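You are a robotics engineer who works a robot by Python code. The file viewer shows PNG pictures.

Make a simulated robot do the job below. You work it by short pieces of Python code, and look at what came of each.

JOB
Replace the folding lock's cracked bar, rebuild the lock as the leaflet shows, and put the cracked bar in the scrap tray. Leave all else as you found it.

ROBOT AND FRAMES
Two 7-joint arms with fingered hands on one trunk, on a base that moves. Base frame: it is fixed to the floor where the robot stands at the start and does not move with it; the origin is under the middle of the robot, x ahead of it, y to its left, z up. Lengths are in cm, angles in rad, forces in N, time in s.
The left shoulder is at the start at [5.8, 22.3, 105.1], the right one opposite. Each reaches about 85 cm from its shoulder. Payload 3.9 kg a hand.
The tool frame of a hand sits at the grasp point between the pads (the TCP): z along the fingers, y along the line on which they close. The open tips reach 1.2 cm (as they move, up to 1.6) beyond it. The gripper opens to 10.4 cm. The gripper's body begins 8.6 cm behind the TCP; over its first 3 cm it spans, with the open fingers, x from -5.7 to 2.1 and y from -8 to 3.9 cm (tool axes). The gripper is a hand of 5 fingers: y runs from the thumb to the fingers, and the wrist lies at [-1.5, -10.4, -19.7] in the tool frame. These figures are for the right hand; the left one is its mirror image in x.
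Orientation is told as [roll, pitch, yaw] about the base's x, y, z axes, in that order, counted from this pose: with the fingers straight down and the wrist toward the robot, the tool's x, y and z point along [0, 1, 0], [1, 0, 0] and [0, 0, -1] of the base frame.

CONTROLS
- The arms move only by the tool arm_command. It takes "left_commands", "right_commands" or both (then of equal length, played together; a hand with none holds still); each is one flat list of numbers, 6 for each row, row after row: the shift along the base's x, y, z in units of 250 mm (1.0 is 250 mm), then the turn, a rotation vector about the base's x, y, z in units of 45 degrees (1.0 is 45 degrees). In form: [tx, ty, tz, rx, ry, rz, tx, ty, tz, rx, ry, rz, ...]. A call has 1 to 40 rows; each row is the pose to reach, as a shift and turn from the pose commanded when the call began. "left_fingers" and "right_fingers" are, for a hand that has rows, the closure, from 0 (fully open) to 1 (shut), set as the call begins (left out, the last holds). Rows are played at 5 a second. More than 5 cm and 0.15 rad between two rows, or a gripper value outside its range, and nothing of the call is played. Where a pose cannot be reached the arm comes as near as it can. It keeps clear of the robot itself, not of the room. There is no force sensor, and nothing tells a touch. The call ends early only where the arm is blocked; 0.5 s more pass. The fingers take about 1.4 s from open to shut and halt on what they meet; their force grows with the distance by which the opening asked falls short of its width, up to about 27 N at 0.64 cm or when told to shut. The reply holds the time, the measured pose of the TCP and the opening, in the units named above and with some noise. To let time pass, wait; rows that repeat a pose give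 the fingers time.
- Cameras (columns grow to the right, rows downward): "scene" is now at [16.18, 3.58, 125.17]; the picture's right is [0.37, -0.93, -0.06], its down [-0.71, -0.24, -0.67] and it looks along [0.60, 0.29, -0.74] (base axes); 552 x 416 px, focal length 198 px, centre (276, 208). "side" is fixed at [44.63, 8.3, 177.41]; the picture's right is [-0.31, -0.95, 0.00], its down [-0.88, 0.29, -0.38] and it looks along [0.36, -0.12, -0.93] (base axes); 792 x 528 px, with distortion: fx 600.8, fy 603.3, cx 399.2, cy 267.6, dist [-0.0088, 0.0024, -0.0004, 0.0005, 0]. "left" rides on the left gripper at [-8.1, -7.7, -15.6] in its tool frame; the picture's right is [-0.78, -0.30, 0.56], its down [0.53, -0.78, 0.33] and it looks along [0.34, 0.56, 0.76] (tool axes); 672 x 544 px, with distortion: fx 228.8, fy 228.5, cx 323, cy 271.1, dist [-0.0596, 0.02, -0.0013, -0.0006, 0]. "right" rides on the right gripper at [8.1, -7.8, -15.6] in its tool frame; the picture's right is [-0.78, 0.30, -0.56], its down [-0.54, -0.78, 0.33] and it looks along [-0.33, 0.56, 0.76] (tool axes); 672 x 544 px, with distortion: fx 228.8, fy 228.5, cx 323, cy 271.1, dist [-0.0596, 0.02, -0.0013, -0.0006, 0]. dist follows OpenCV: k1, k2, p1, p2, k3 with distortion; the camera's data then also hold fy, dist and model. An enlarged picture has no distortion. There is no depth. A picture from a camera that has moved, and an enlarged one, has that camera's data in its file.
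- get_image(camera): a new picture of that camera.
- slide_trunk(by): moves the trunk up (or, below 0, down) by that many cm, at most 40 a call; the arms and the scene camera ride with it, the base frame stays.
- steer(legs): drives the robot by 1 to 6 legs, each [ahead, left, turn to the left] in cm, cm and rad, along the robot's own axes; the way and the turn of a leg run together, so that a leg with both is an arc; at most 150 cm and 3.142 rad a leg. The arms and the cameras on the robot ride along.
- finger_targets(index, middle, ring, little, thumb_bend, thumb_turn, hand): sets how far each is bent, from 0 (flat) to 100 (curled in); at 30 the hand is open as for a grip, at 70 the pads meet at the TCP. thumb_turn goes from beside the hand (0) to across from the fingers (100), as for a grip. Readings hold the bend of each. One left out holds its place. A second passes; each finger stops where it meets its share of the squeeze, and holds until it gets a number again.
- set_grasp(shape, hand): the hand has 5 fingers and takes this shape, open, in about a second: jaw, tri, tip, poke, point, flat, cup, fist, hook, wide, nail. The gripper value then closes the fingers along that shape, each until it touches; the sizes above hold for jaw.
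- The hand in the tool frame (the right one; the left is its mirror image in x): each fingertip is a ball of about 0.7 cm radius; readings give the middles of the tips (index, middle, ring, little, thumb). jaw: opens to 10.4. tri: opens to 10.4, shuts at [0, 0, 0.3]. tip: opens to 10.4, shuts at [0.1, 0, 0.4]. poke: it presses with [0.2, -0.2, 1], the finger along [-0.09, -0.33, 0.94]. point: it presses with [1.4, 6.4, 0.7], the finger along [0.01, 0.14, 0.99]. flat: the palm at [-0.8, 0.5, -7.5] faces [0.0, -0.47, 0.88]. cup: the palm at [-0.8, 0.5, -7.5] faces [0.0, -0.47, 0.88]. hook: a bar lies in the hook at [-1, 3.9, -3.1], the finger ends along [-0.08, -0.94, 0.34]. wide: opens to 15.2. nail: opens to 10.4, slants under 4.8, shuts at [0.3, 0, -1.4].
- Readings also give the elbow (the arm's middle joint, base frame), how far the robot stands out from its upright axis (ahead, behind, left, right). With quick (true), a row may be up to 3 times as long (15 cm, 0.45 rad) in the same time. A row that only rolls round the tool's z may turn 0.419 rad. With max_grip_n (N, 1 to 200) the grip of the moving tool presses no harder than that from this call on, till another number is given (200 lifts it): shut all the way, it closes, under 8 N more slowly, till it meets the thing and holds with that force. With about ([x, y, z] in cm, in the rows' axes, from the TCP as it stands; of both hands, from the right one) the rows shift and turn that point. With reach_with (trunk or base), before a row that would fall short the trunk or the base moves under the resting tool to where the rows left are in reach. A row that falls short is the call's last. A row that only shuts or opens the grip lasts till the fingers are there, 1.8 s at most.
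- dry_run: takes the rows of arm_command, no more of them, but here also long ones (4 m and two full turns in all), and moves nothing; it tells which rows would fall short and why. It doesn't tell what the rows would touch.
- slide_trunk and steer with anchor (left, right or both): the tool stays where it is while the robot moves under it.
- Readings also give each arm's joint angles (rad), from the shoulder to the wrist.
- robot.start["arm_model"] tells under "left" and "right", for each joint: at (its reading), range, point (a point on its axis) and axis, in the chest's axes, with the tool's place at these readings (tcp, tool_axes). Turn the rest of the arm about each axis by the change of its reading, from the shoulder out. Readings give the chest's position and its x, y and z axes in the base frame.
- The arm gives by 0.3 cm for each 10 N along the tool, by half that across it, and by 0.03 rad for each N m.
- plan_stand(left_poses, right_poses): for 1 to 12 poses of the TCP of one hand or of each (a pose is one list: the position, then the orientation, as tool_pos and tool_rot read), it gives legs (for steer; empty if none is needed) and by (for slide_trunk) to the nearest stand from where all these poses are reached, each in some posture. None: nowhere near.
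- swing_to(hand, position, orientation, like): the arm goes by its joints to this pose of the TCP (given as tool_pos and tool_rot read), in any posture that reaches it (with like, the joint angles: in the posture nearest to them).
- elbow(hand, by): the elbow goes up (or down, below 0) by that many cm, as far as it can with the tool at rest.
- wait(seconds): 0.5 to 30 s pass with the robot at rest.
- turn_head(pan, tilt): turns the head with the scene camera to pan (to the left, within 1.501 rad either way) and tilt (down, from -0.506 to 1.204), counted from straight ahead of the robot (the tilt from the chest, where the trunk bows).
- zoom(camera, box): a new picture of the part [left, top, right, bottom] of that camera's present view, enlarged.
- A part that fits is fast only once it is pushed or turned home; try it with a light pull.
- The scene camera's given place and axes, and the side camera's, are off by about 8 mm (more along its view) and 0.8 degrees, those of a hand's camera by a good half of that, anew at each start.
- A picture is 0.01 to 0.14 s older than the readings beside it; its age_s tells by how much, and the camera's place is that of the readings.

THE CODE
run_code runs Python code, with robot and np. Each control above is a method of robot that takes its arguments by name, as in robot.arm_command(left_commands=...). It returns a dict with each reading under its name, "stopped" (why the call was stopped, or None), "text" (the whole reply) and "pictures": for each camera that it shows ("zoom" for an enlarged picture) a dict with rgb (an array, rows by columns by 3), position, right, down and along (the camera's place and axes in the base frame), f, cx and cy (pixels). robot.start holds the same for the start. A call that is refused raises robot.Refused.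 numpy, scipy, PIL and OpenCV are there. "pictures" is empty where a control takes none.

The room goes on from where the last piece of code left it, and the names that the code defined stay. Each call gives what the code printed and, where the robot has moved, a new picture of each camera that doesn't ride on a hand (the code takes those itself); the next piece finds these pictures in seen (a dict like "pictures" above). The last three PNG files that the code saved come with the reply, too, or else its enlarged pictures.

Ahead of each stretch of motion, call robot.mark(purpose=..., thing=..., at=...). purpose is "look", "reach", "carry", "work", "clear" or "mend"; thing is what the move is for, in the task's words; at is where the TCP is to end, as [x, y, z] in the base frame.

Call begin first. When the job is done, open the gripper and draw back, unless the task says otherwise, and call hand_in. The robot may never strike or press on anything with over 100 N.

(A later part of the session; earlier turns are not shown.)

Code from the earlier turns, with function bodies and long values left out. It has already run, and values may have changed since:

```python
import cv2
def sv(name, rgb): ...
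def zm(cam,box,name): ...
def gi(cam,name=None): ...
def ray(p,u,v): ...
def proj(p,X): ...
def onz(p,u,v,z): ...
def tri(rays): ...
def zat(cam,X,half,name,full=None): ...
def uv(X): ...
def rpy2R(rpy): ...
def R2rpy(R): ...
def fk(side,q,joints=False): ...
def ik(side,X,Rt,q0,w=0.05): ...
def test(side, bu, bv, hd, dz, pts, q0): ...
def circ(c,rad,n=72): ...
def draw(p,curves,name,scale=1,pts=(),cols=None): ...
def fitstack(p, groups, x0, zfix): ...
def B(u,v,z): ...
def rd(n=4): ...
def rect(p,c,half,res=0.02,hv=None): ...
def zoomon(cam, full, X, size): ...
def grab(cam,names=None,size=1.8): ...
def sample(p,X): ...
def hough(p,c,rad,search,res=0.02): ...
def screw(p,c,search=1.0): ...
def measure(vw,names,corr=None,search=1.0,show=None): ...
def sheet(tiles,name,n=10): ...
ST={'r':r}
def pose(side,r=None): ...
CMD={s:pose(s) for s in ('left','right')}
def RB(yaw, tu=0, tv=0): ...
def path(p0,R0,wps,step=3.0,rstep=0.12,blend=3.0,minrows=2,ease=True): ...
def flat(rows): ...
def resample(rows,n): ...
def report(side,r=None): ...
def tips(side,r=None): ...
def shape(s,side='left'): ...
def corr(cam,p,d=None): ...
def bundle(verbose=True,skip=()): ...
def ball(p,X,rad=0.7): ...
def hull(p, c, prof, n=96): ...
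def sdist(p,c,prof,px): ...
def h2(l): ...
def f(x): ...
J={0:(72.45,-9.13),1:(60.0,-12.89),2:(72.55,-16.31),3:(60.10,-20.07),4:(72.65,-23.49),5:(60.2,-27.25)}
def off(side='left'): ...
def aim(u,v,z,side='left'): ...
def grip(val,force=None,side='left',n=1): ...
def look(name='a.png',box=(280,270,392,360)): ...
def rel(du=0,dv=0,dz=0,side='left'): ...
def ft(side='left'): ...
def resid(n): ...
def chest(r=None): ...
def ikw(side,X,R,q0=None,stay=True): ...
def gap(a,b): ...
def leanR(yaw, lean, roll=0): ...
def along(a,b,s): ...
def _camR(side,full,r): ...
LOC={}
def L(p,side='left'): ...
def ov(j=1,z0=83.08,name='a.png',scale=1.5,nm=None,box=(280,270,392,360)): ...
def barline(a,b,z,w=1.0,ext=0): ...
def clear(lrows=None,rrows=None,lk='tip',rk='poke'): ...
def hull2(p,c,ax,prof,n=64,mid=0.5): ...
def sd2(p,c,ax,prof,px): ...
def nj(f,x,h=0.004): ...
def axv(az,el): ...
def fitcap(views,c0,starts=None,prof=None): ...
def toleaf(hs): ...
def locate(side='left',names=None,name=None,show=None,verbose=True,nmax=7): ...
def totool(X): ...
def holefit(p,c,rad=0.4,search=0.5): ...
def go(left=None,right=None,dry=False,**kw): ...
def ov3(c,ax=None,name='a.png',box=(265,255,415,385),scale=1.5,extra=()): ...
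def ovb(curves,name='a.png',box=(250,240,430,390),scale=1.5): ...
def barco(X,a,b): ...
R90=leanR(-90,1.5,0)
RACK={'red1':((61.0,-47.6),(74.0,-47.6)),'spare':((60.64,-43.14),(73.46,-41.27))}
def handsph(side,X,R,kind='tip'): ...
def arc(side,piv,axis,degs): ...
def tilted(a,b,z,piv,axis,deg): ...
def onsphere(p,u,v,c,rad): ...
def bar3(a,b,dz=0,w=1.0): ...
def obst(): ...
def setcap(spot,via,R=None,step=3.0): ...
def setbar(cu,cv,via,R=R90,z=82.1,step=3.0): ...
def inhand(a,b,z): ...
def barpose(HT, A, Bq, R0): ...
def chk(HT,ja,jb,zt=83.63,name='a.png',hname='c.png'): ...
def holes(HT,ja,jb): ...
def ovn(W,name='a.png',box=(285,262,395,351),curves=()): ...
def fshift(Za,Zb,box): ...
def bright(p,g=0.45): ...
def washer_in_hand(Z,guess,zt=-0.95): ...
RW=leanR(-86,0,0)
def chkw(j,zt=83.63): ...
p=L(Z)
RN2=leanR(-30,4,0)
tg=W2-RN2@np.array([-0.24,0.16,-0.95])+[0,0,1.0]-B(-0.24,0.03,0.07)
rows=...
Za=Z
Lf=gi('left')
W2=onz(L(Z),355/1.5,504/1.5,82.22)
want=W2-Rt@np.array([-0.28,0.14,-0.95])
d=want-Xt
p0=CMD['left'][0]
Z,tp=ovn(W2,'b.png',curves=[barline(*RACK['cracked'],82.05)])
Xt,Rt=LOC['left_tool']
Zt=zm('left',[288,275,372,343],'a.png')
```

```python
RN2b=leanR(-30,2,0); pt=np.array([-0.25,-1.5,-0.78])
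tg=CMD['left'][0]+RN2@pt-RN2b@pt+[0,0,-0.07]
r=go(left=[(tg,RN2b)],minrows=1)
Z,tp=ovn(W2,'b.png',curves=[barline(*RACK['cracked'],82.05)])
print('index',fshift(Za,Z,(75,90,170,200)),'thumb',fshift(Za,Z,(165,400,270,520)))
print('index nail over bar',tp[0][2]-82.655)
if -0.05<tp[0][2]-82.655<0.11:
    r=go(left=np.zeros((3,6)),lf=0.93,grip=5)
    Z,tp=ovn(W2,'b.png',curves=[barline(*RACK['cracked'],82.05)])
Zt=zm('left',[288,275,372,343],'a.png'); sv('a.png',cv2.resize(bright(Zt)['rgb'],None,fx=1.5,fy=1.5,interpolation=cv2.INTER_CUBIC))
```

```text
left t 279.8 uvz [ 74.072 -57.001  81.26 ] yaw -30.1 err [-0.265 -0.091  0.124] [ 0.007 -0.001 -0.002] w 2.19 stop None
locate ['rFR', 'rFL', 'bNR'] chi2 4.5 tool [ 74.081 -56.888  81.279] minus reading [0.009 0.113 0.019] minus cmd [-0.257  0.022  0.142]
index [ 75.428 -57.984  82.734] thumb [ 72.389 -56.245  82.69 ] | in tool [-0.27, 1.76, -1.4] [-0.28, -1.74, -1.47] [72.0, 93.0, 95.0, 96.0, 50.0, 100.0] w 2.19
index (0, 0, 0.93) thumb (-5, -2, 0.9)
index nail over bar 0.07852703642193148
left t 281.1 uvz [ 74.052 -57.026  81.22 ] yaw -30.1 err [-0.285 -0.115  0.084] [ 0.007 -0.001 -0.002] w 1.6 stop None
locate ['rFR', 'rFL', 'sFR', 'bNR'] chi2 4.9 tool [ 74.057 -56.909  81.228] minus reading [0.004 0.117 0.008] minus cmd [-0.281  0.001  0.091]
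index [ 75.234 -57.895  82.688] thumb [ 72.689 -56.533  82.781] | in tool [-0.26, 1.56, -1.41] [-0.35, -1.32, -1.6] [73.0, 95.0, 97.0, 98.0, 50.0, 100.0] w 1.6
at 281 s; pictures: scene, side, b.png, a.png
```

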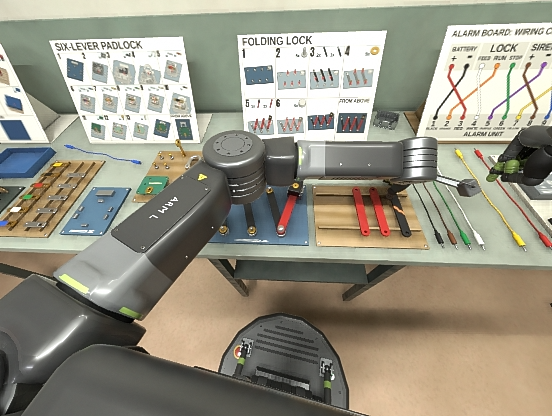

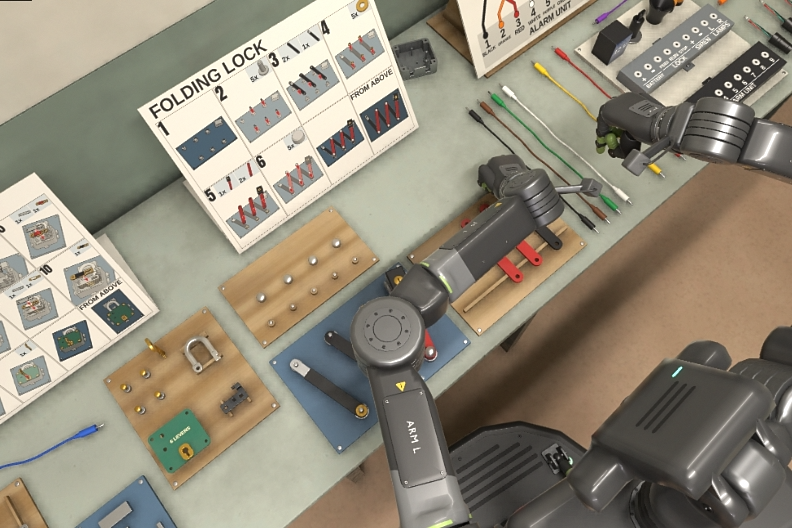

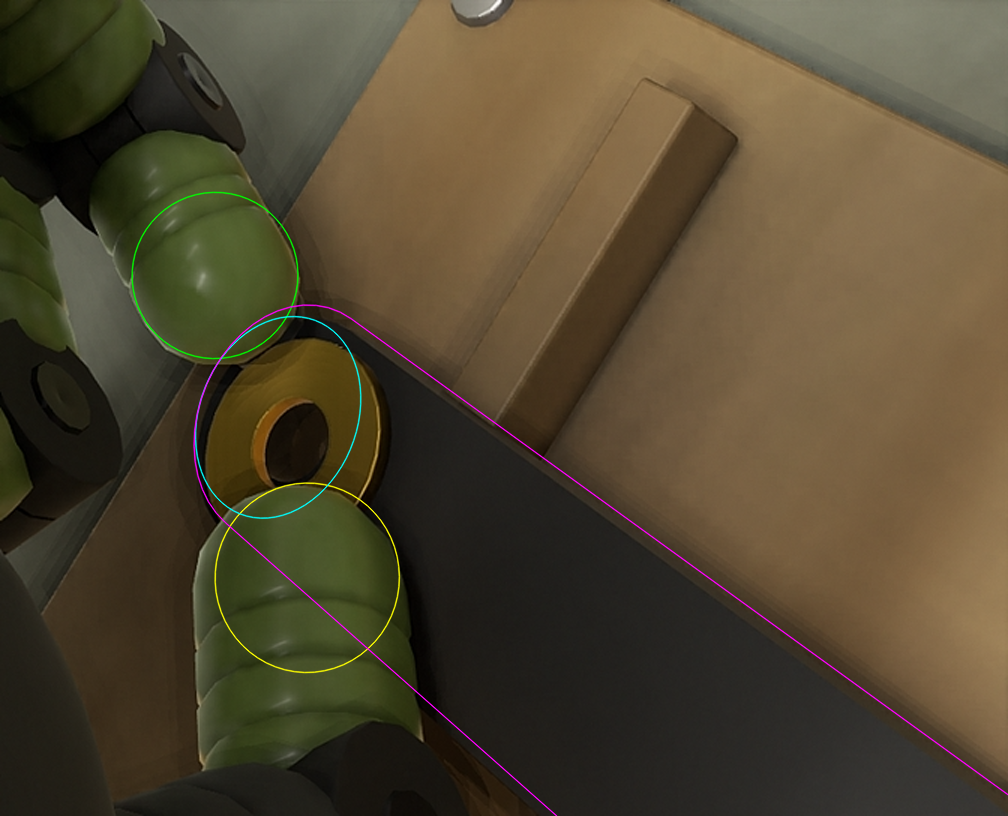

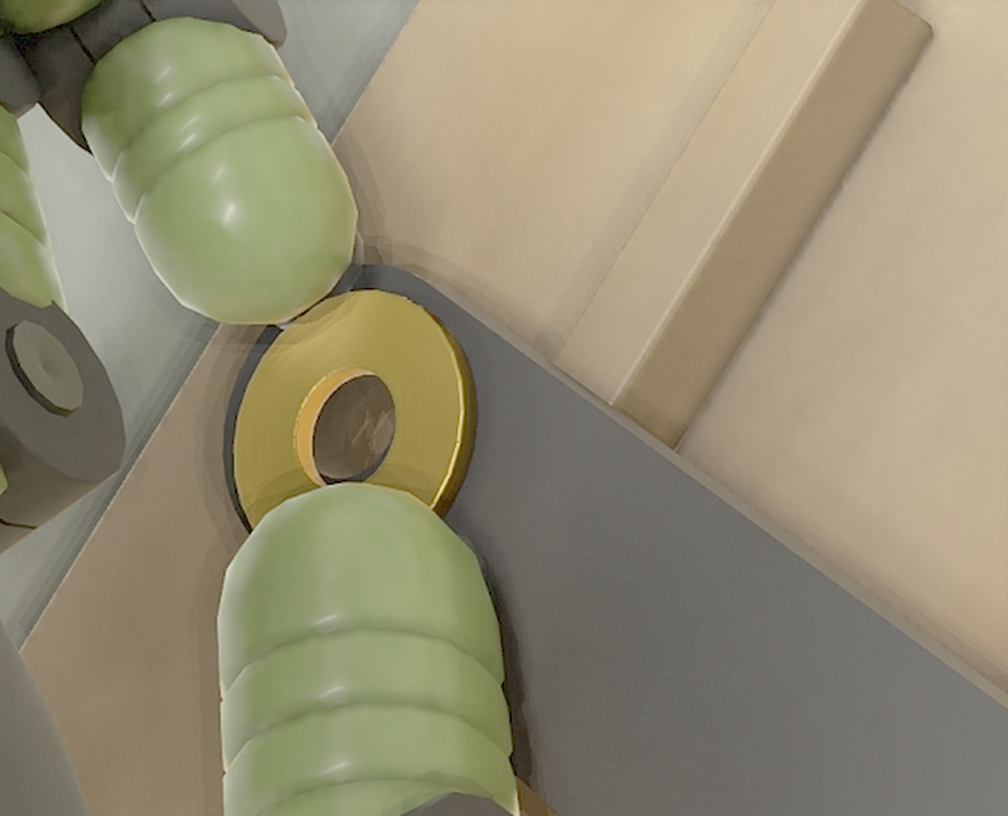

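```python
robot.mark(purpose='carry',thing='washer for joint 2',at=[float(x) for x in B(*J[2],82.6)])
r=go(left=[(rel(0,0,1.1),RN2b)],minrows=2)
Z,tp=ovn(W2+[0,0,1.0],'b.png',curves=[barline(*RACK['cracked'],82.05)])
Zt=zm('left',[288,275,372,343],'a.png'); sv('a.png',cv2.resize(bright(Zt)['rgb'],None,fx=1.5,fy=1.5,interpolation=cv2.INTER_CUBIC))
```

```text
left t 282.0 uvz [ 74.162 -57.132  82.4  ] yaw -29.9 err [-0.176 -0.222  0.164] [0.005 0.001 0.001] w 1.48 stop None
locate ['rFR', 'rFL', 'sFR'] chi2 3.3 tool [ 74.079 -56.938  82.288] minus reading [-0.082  0.194 -0.112] minus cmd [-0.258 -0.028  0.052]
index [ 75.257 -57.923  83.748] thumb [ 72.701 -56.456  83.899] | in tool [-0.26, 1.56, -1.41] [-0.26, -1.38, -1.66] [73.0, 100.0, 100.0, 100.0, 50.0, 100.0] w 1.48
at 282 s; pictures: scene, side, b.png, a.png
```

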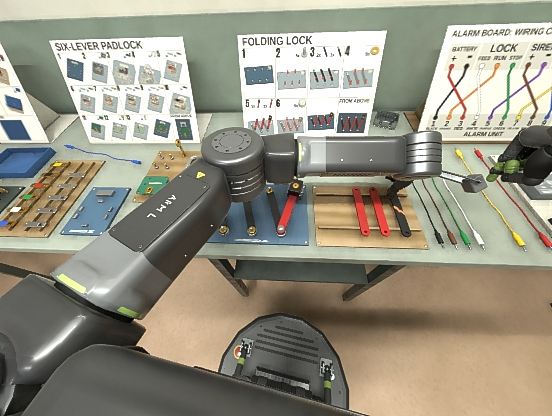

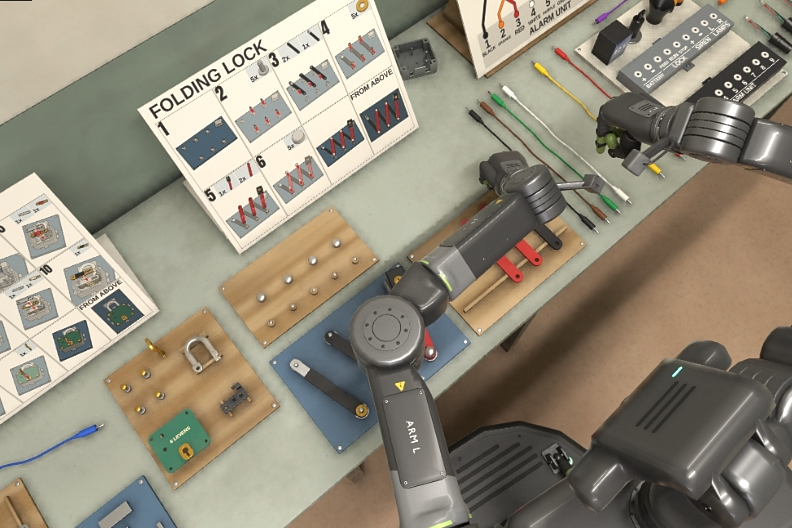

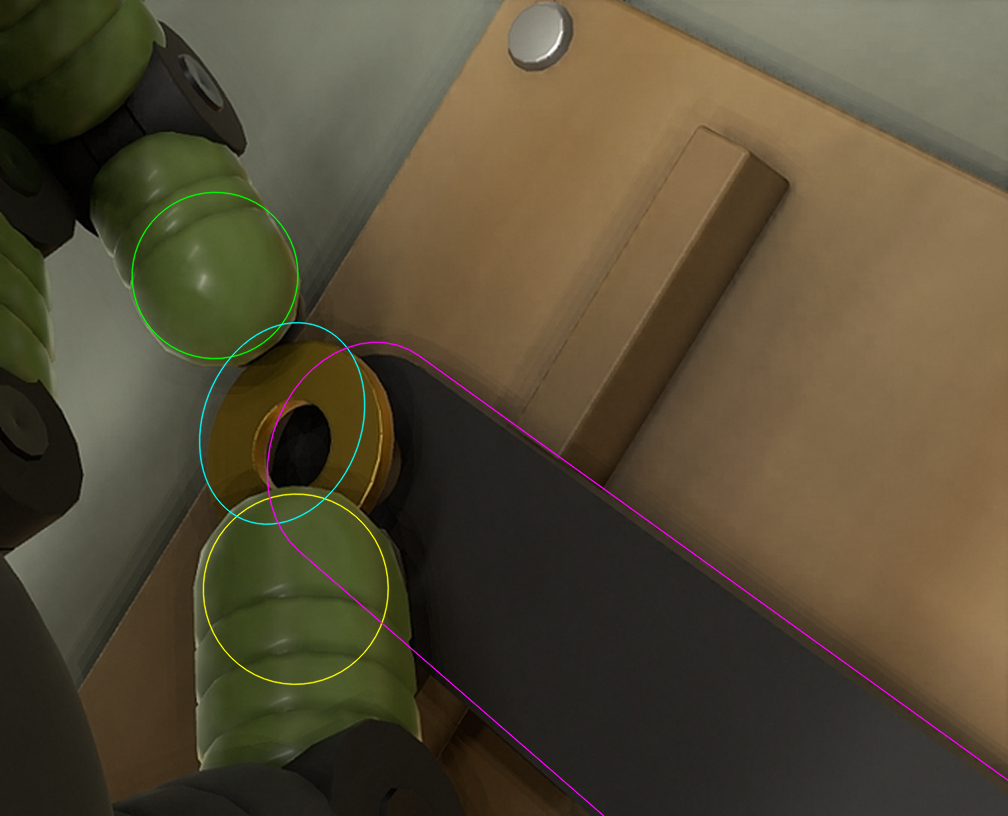

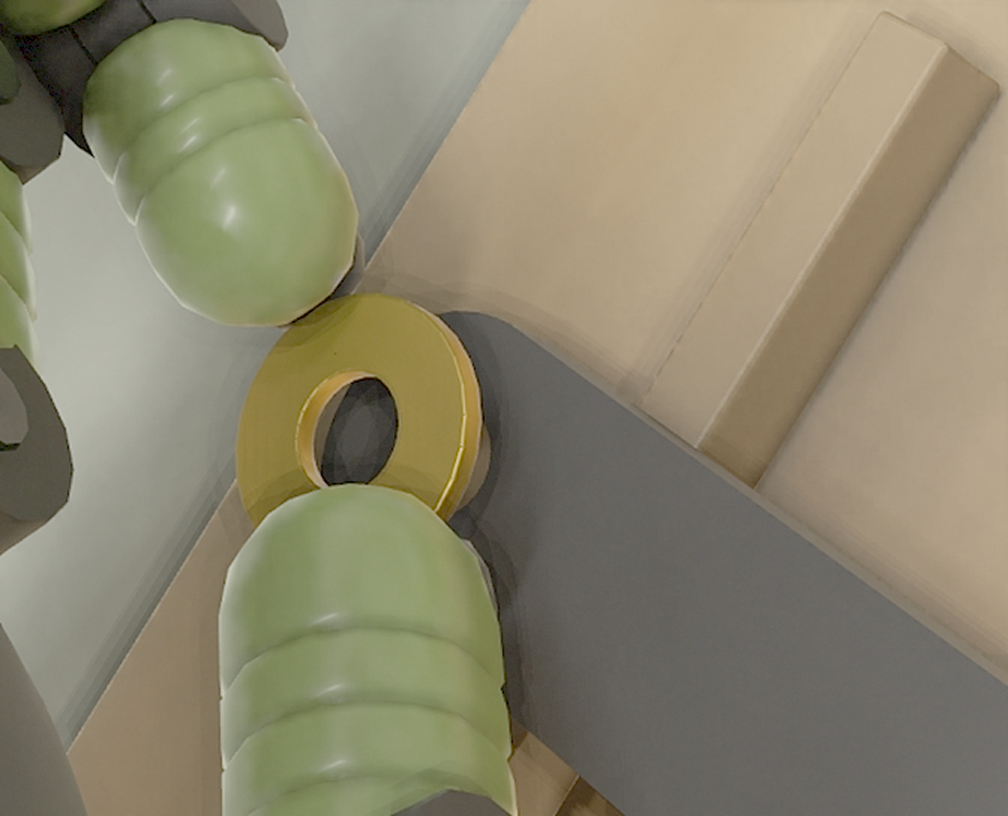

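```python
WT=washer_in_hand(Z,(292/1.5,444/1.5),-0.99); print(WT)
RW=leanR(-86,2,0); OFF=B(-0.22,0.04,0.08)
tg=B(*J[2],84.3)-RW@WT-OFF
r=go(left=[(rel(0,0.5,4.0),RN2b),(B(73.5,-42,87.3),leanR(-52,2,0)),(B(73,-25,87.2),leanR(-78,2,0)),(tg+[0,0,2.4],RW),(tg,RW)],step=2.9,blend=2.2)
W,Z,Zh=chkw(2)
```

```text
[-0.237  0.037 -0.99 ]
left t 286.0 uvz [ 72.847 -16.245  83.34 ] yaw -86.2 err [-0.159  0.086  0.111] [ 0.01  -0.004 -0.003] w 1.48 stop None
locate ['sFL', 'bNL', 'sNR', 'bFL', 'rNL'] chi2 2.8 tool [ 72.739 -16.19   83.24 ] minus reading [-0.108  0.055 -0.1  ] minus cmd [-0.267  0.141  0.01 ]
washer top centre - pin [-0.054  0.096 84.229]
at 286 s; pictures: scene, side, a.png, c.png
```

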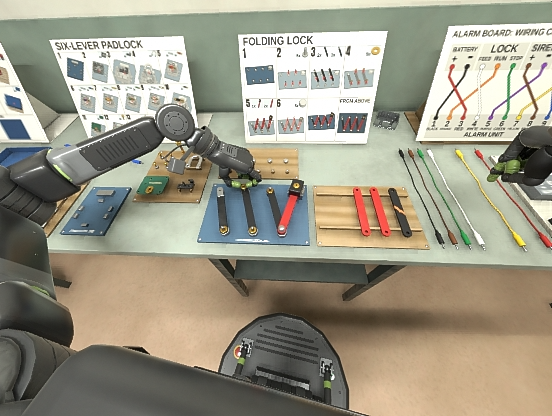

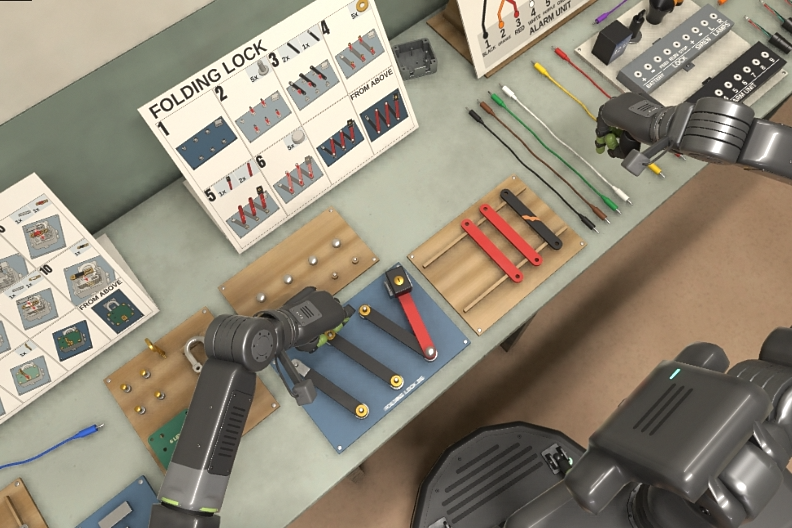

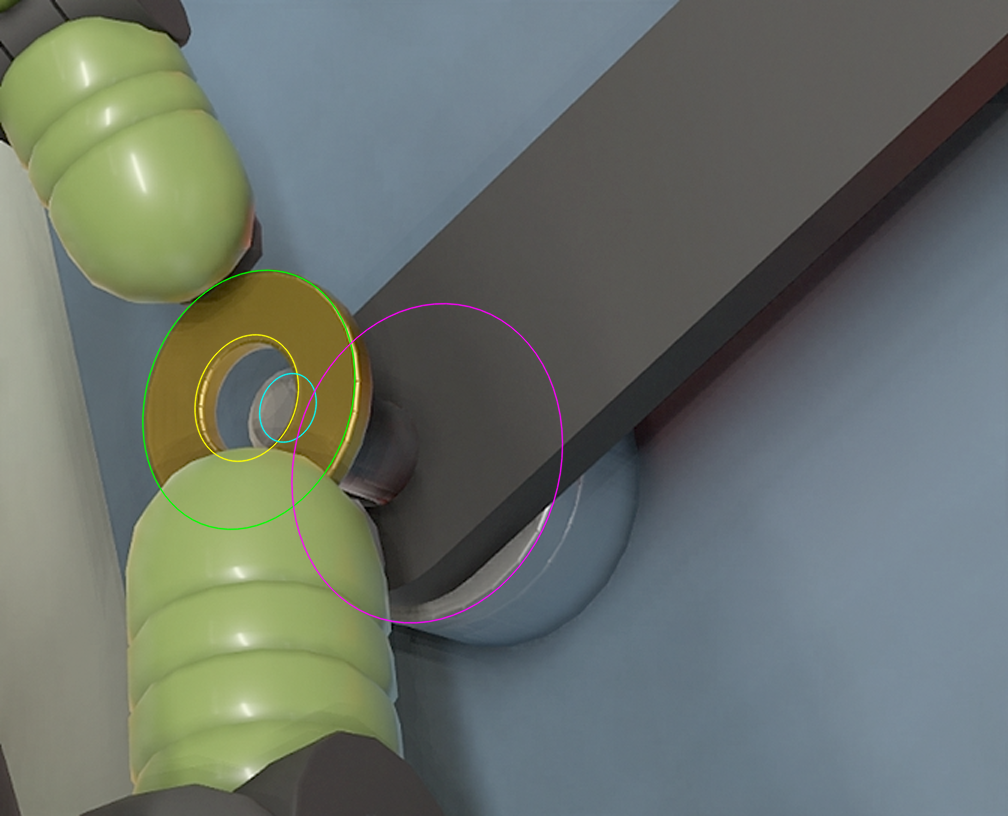

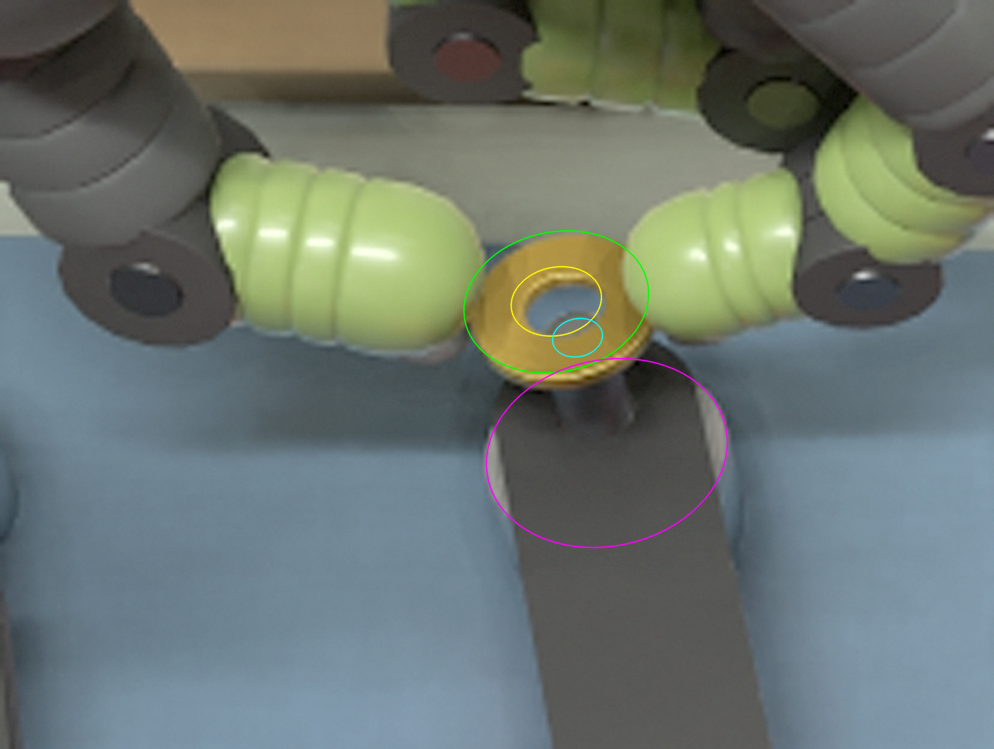

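```python
r=go(left=[(rel(0.05,-0.03,-0.2),RW),(rel(0.05,-0.03,-0.75),RW)],minrows=4,blend=0.05)
W,Z,Zh=chkw(2)
```

```text
left t 287.2 uvz [ 72.994 -16.419  82.65 ] yaw -86.2 err [-0.062 -0.058  0.171] [ 0.01  -0.004 -0.003] w 1.48 stop None
locate ['sFL', 'bNL', 'sNR', 'bFL', 'rNL'] chi2 1.7 tool [ 72.838 -16.314  82.518] minus reading [-0.156  0.106 -0.132] minus cmd [-0.218  0.048  0.038]
washer top centre - pin [ 0.045 -0.026 83.507]
at 287 s; pictures: scene, side, a.png, c.png
```

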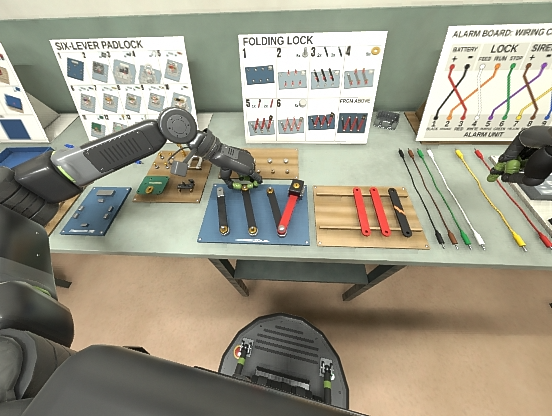

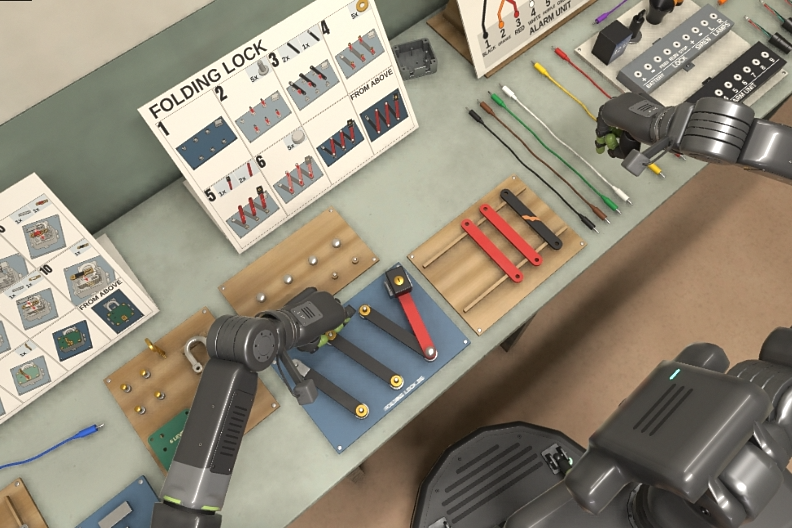

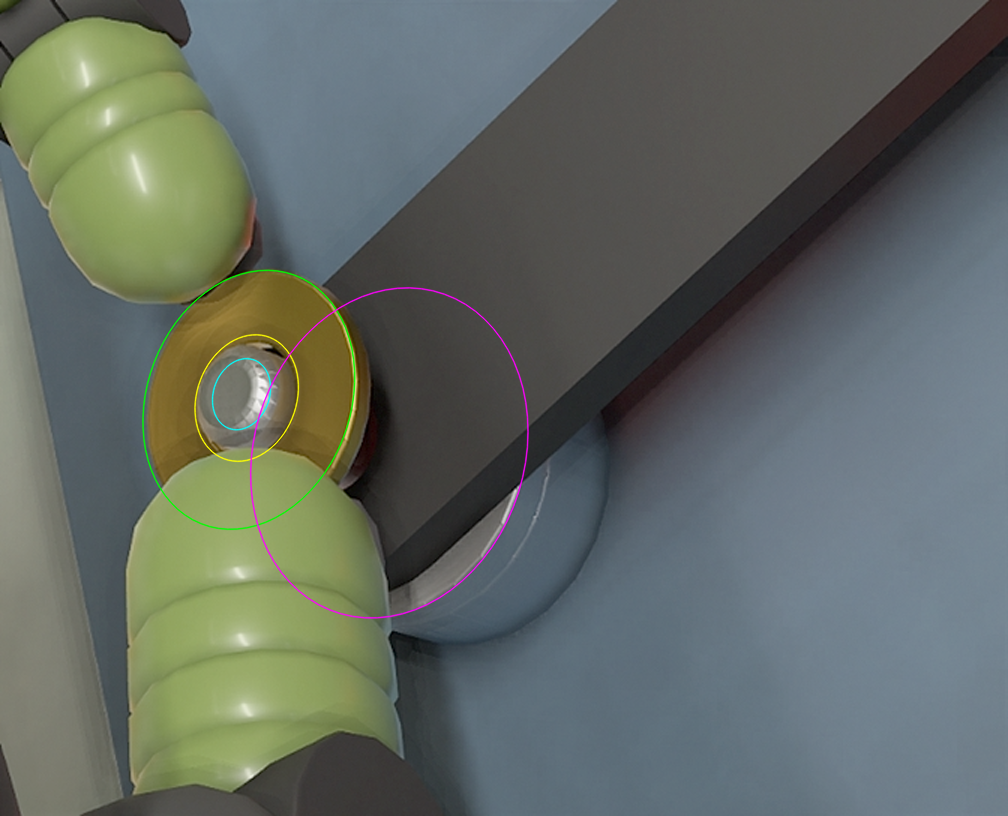

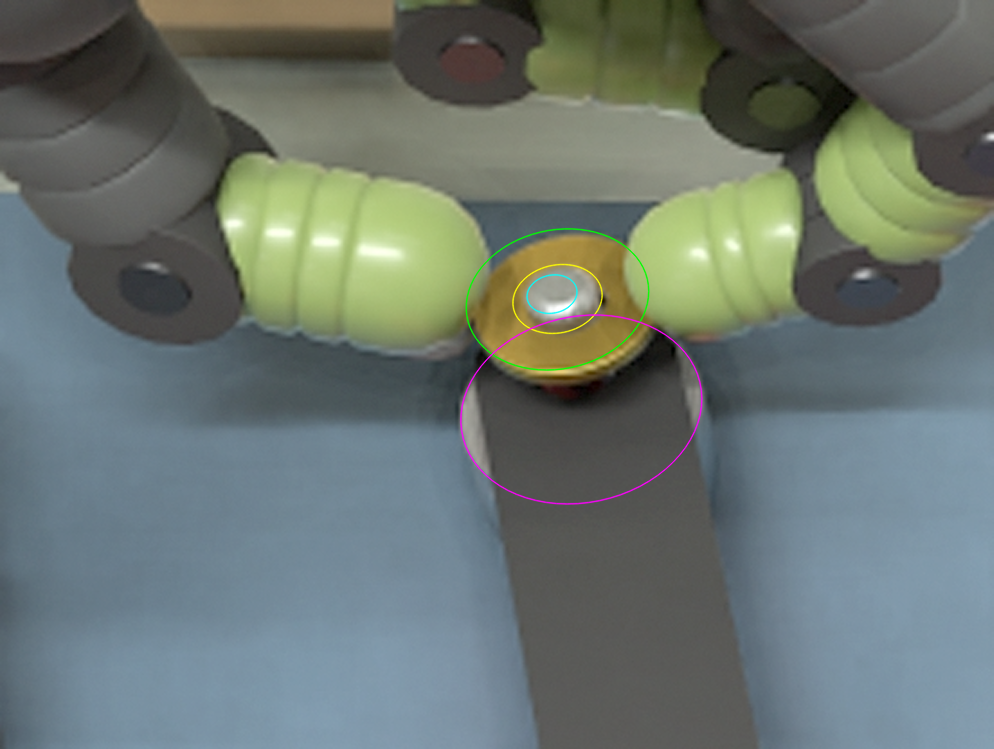

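```python
r=go(left=[(rel(0,0,-0.7),RW)],minrows=3)
robot.mark(purpose='clear',thing='washer of joint 2',at=[float(x) for x in rel(0,0,3)])
r=go(left=np.zeros((1,6)),lf=0.79)
Xt,Rt=locate(); Z=look('b.png',(295,275,385,348)); p=L(Z); draw(bright(p,0.7),[circ(B(*J[2],82.58),0.88)],'b.png',1.2)
OFFK=B(-0.3,0.0,0.04)
gr=B(61.0+6.2,-47.6,81.72+0.36)
robot.mark(purpose='reach',thing='first red bar',at=[float(x) for x in gr])
r=go(left=[(rel(0,0,4.0),RW),(B(69.5,-27,88.0),leanR(-88,1.5,0)),(B(67.6,-41,87.8),R90),(gr-OFFK+[0,0,3.8],R90)],step=3.3,blend=2.5)
r=shape('tri')
r=go(left=[(gr-OFFK+[0,0,1.3],R90)],lf=0.74,grip=5,minrows=5)
print(r['left_fingertips'],r['left_bend'])
Z,tp=ovb([barline(*RACK['red1'],82.0)]); bc=barco(tp[[0,1,4]],*RACK['red1']); print(bc)
Hf=gi('scene'); Zh=zat('scene',B(66.3,-18.2,83),50,'c.png',Hf)
```

```text
left t 288.1 uvz [ 72.942 -16.442  81.94 ] yaw -86.2 err [-0.114 -0.081  0.161] [ 0.01  -0.004 -0.003] w 1.48 stop None
left t 289.4 uvz [ 72.952 -16.446  81.96 ] yaw -86.2 err [-0.104 -0.084  0.181] [ 0.01  -0.004 -0.003] w 2.2 stop None
locate ['sFL', 'bNL', 'sNR', 'bFL', 'rNL'] chi2 2.6 tool [ 72.875 -16.255  81.881] minus reading [-0.077  0.19  -0.079] minus cmd [-0.181  0.106  0.102]
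left t 292.6 uvz [ 67.432 -47.736  85.94 ] yaw -89.9 err [-0.068 -0.136  0.1  ] [ 0.008 -0.004  0.001] w 2.2 stop None
[[-0.77, 5.89, 0.27], [0.9, 5.29, 0.52], [2.49, -0.64, -5.62], [3.64, -0.85, -6.2], [-0.07, -5.85, 0.22]] [30.0, 34.0, 95.0, 96.0, 33.0, 97.0] 9.68
left t 295.0 uvz [ 67.413 -47.729  83.37 ] yaw -90.0 err [-0.087 -0.129  0.03 ] [ 0.007 -0.005  0.   ] w 3.13 stop None
[[-0.82, 2.28, 0.44], [0.95, 2.21, 0.37], [2.49, -0.64, -5.62], [3.64, -0.85, -6.2], [-0.03, -2.37, 0.26]] [57.0, 58.0, 95.0, 96.0, 58.0, 100.0]
locate ['rNL', 'rFL', 'rNR'] chi2 2.4 tool [ 67.334 -47.608  83.441] minus reading [-0.079  0.121  0.071] minus cmd [-0.166 -0.008  0.101]
index [ 66.522 -49.899  83.046] middle [ 68.291 -49.824  83.126] thumb [ 67.301 -45.245  83.13 ]
[[ 5.522 -2.299 83.046]
 [ 7.291 -2.224 83.126]
 [ 6.301  2.355 83.13 ]]
at 295 s; pictures: scene, side, b.png, a.png, c.png
```

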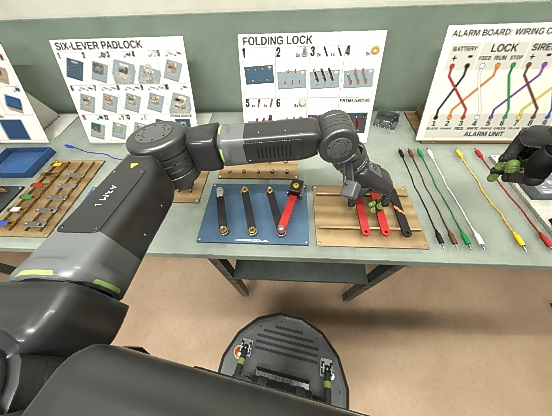

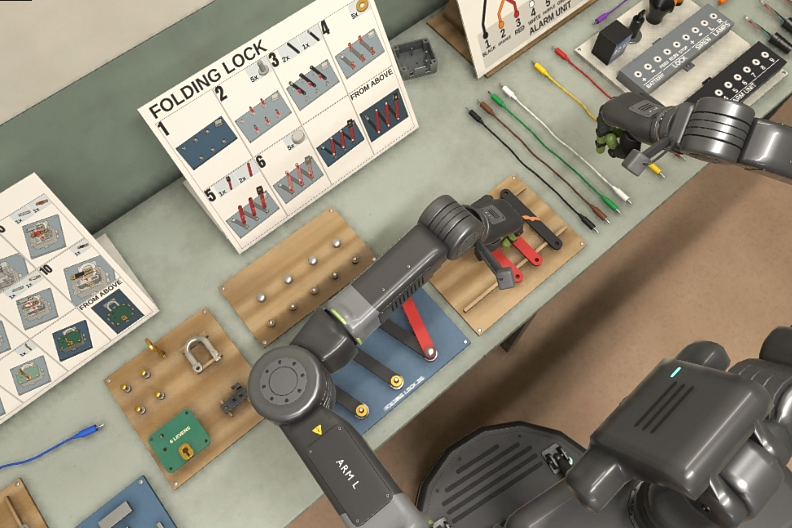

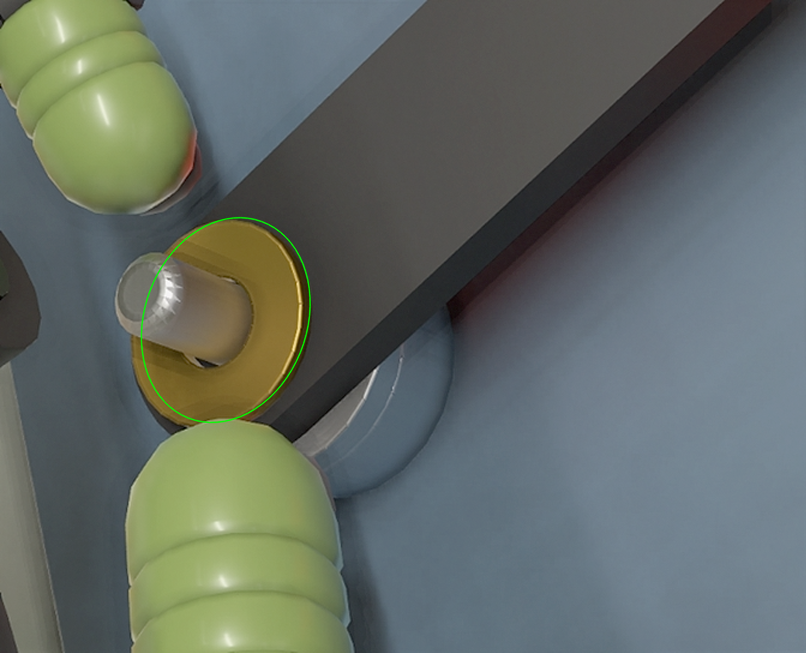

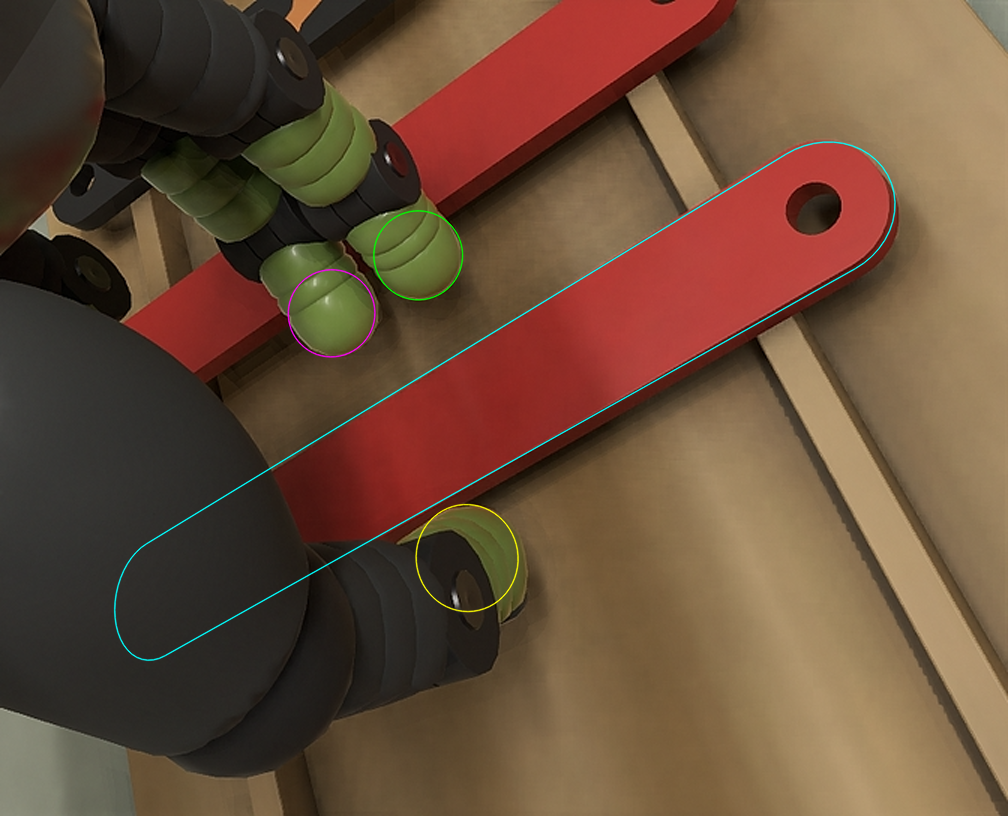

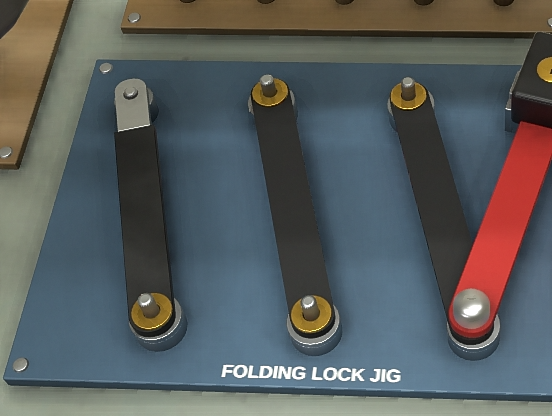

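```python
import inspect
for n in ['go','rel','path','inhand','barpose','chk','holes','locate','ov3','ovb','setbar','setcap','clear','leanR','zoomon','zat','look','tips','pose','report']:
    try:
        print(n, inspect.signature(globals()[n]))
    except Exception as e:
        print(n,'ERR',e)
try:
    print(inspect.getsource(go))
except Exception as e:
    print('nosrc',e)
print(CMD['left'][0], uv(CMD['left'][0]))
print(ST.keys() if hasattr(ST,'keys') else ST)
```

```text
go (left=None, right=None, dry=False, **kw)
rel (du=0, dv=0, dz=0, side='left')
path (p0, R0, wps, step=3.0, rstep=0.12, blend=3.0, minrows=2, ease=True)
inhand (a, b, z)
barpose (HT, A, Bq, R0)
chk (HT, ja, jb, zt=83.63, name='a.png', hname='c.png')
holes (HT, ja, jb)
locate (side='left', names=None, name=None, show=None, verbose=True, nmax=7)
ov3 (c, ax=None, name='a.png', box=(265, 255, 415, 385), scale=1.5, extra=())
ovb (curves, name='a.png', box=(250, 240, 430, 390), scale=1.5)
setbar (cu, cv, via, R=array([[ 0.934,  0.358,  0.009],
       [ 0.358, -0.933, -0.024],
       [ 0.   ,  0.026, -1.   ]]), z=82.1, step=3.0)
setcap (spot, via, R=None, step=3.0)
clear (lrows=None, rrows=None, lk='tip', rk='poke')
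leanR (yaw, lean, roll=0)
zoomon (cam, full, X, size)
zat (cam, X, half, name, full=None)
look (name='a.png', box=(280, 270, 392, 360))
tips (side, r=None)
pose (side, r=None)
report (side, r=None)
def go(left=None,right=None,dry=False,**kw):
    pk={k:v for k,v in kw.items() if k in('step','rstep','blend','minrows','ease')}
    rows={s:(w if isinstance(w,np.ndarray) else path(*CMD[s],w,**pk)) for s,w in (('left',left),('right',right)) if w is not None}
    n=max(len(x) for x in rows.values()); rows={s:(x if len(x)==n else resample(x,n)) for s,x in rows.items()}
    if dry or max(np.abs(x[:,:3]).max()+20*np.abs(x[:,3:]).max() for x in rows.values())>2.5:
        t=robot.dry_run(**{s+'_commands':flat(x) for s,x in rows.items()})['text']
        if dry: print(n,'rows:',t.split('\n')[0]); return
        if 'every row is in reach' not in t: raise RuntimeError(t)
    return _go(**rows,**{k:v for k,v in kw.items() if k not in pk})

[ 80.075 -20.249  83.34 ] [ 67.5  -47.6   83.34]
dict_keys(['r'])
at 295 s; pictures: none, as the robot has not moved
```

```python
Z,tp=ovb([barline(*RACK['red1'],82.0),barline(*RACK['red2'],82.0)])
print(barco(tp[[0,1,4]],*RACK['red1']))
```

```text
locate ['rNL', 'rFL', 'rNR'] chi2 2.4 tool [ 67.334 -47.609  83.442] minus reading [-0.079  0.12   0.072] minus cmd [-0.166 -0.009  0.102]
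index [ 66.522 -49.899  83.046] middle [ 68.291 -49.824  83.126] thumb [ 67.301 -45.245  83.13 ]
[[ 5.522 -2.299 83.046]
 [ 7.291 -2.224 83.126]
 [ 6.301  2.355 83.13 ]]
at 295 s; pictures: a.png
```

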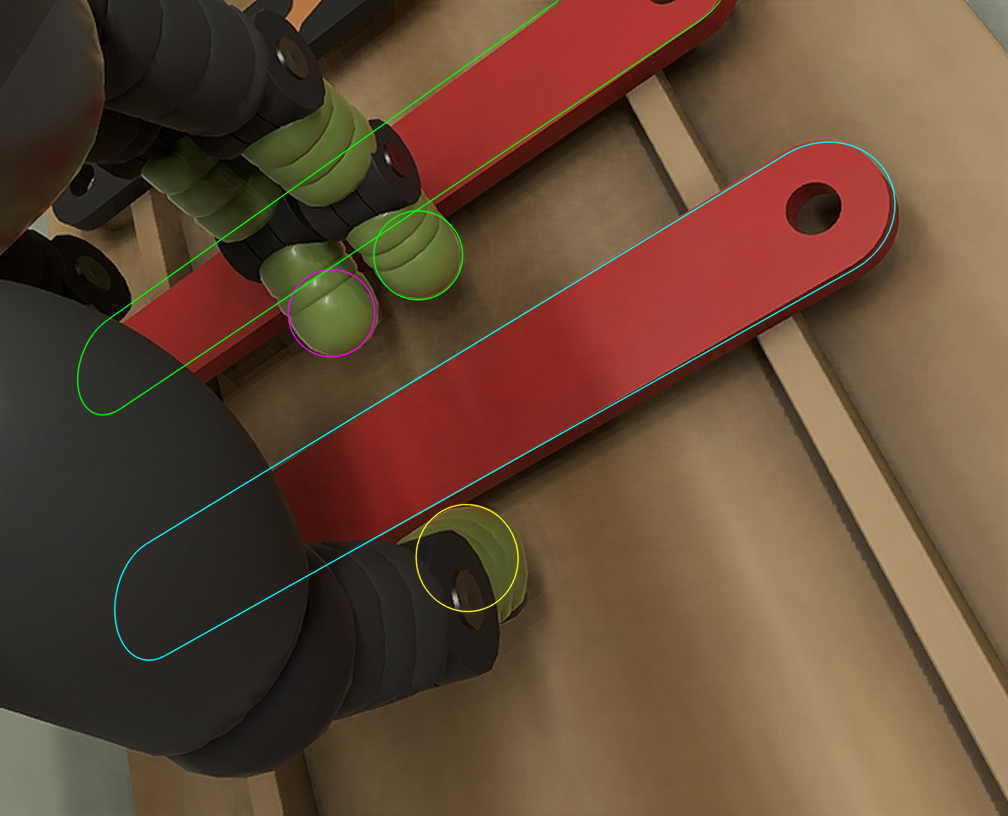

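```python
go(left=[(rel(-0.1,0,-1.36),)],minrows=3)
go(left=[(rel(),)],minrows=2,lf=0.87,grip=5)
Z,tp=ovb([barline(*RACK['red1'],82.0),barline(*RACK['red2'],82.0)])
print(barco(tp[[0,1,4]],*RACK['red1']))
```

```text
left t 296.2 uvz [ 67.312 -47.519  82.17 ] yaw -89.9 err [-0.088  0.081  0.19 ] [ 0.005 -0.005  0.001] w 2.73 stop None
left t 297.5 uvz [ 67.325 -47.513  82.17 ] yaw -90.0 err [-0.075  0.087  0.19 ] [ 0.005 -0.005 -0.001] w 1.97 stop None
locate ['rNL', 'rFL', 'rNR'] chi2 2.5 tool [ 67.179 -47.509  82.015] minus reading [-0.146  0.004 -0.155] minus cmd [-0.221  0.091  0.035]
index [ 66.415 -49.059  81.664] middle [ 68.104 -49.091  81.827] thumb [ 67.206 -45.963  81.79 ]
[[ 5.415 -1.459 81.664]
 [ 7.104 -1.491 81.827]
 [ 6.206  1.637 81.79 ]]
at 298 s; pictures: scene, side, a.png
```

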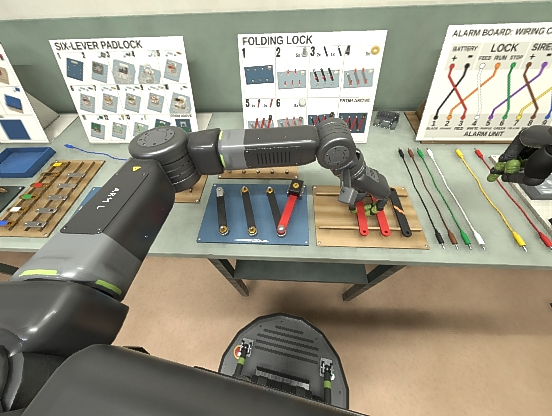

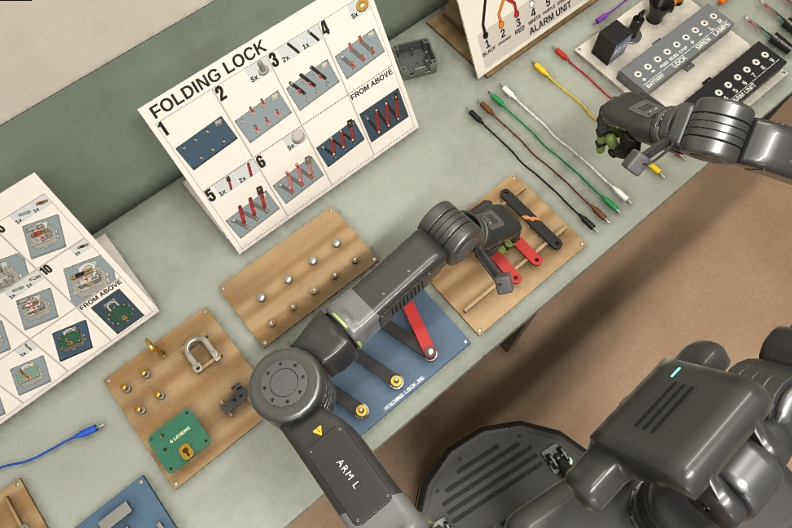

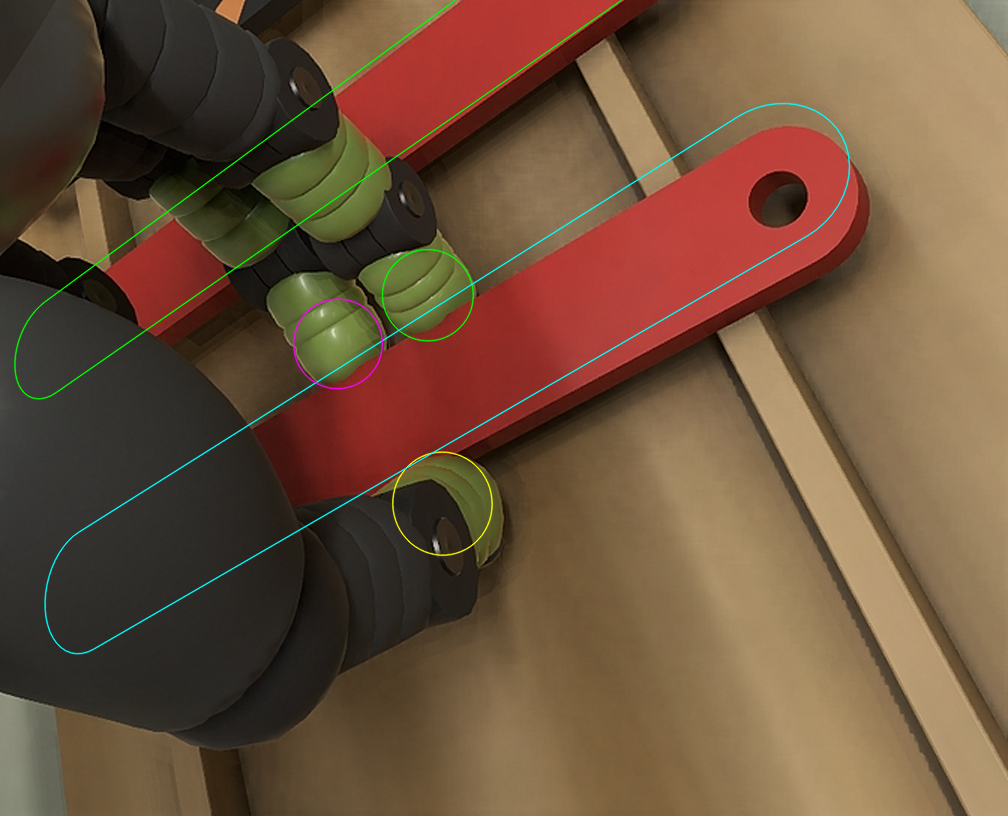

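```python
p=L(Z); print(Z['rgb'].shape)
from PIL import Image
Image.fromarray(Z['rgb']).resize((Z['rgb'].shape[1]*2,Z['rgb'].shape[0]*2),Image.LANCZOS).save('b.png')
```

```text
(544, 672, 3)
at 298 s; pictures: b.png
```

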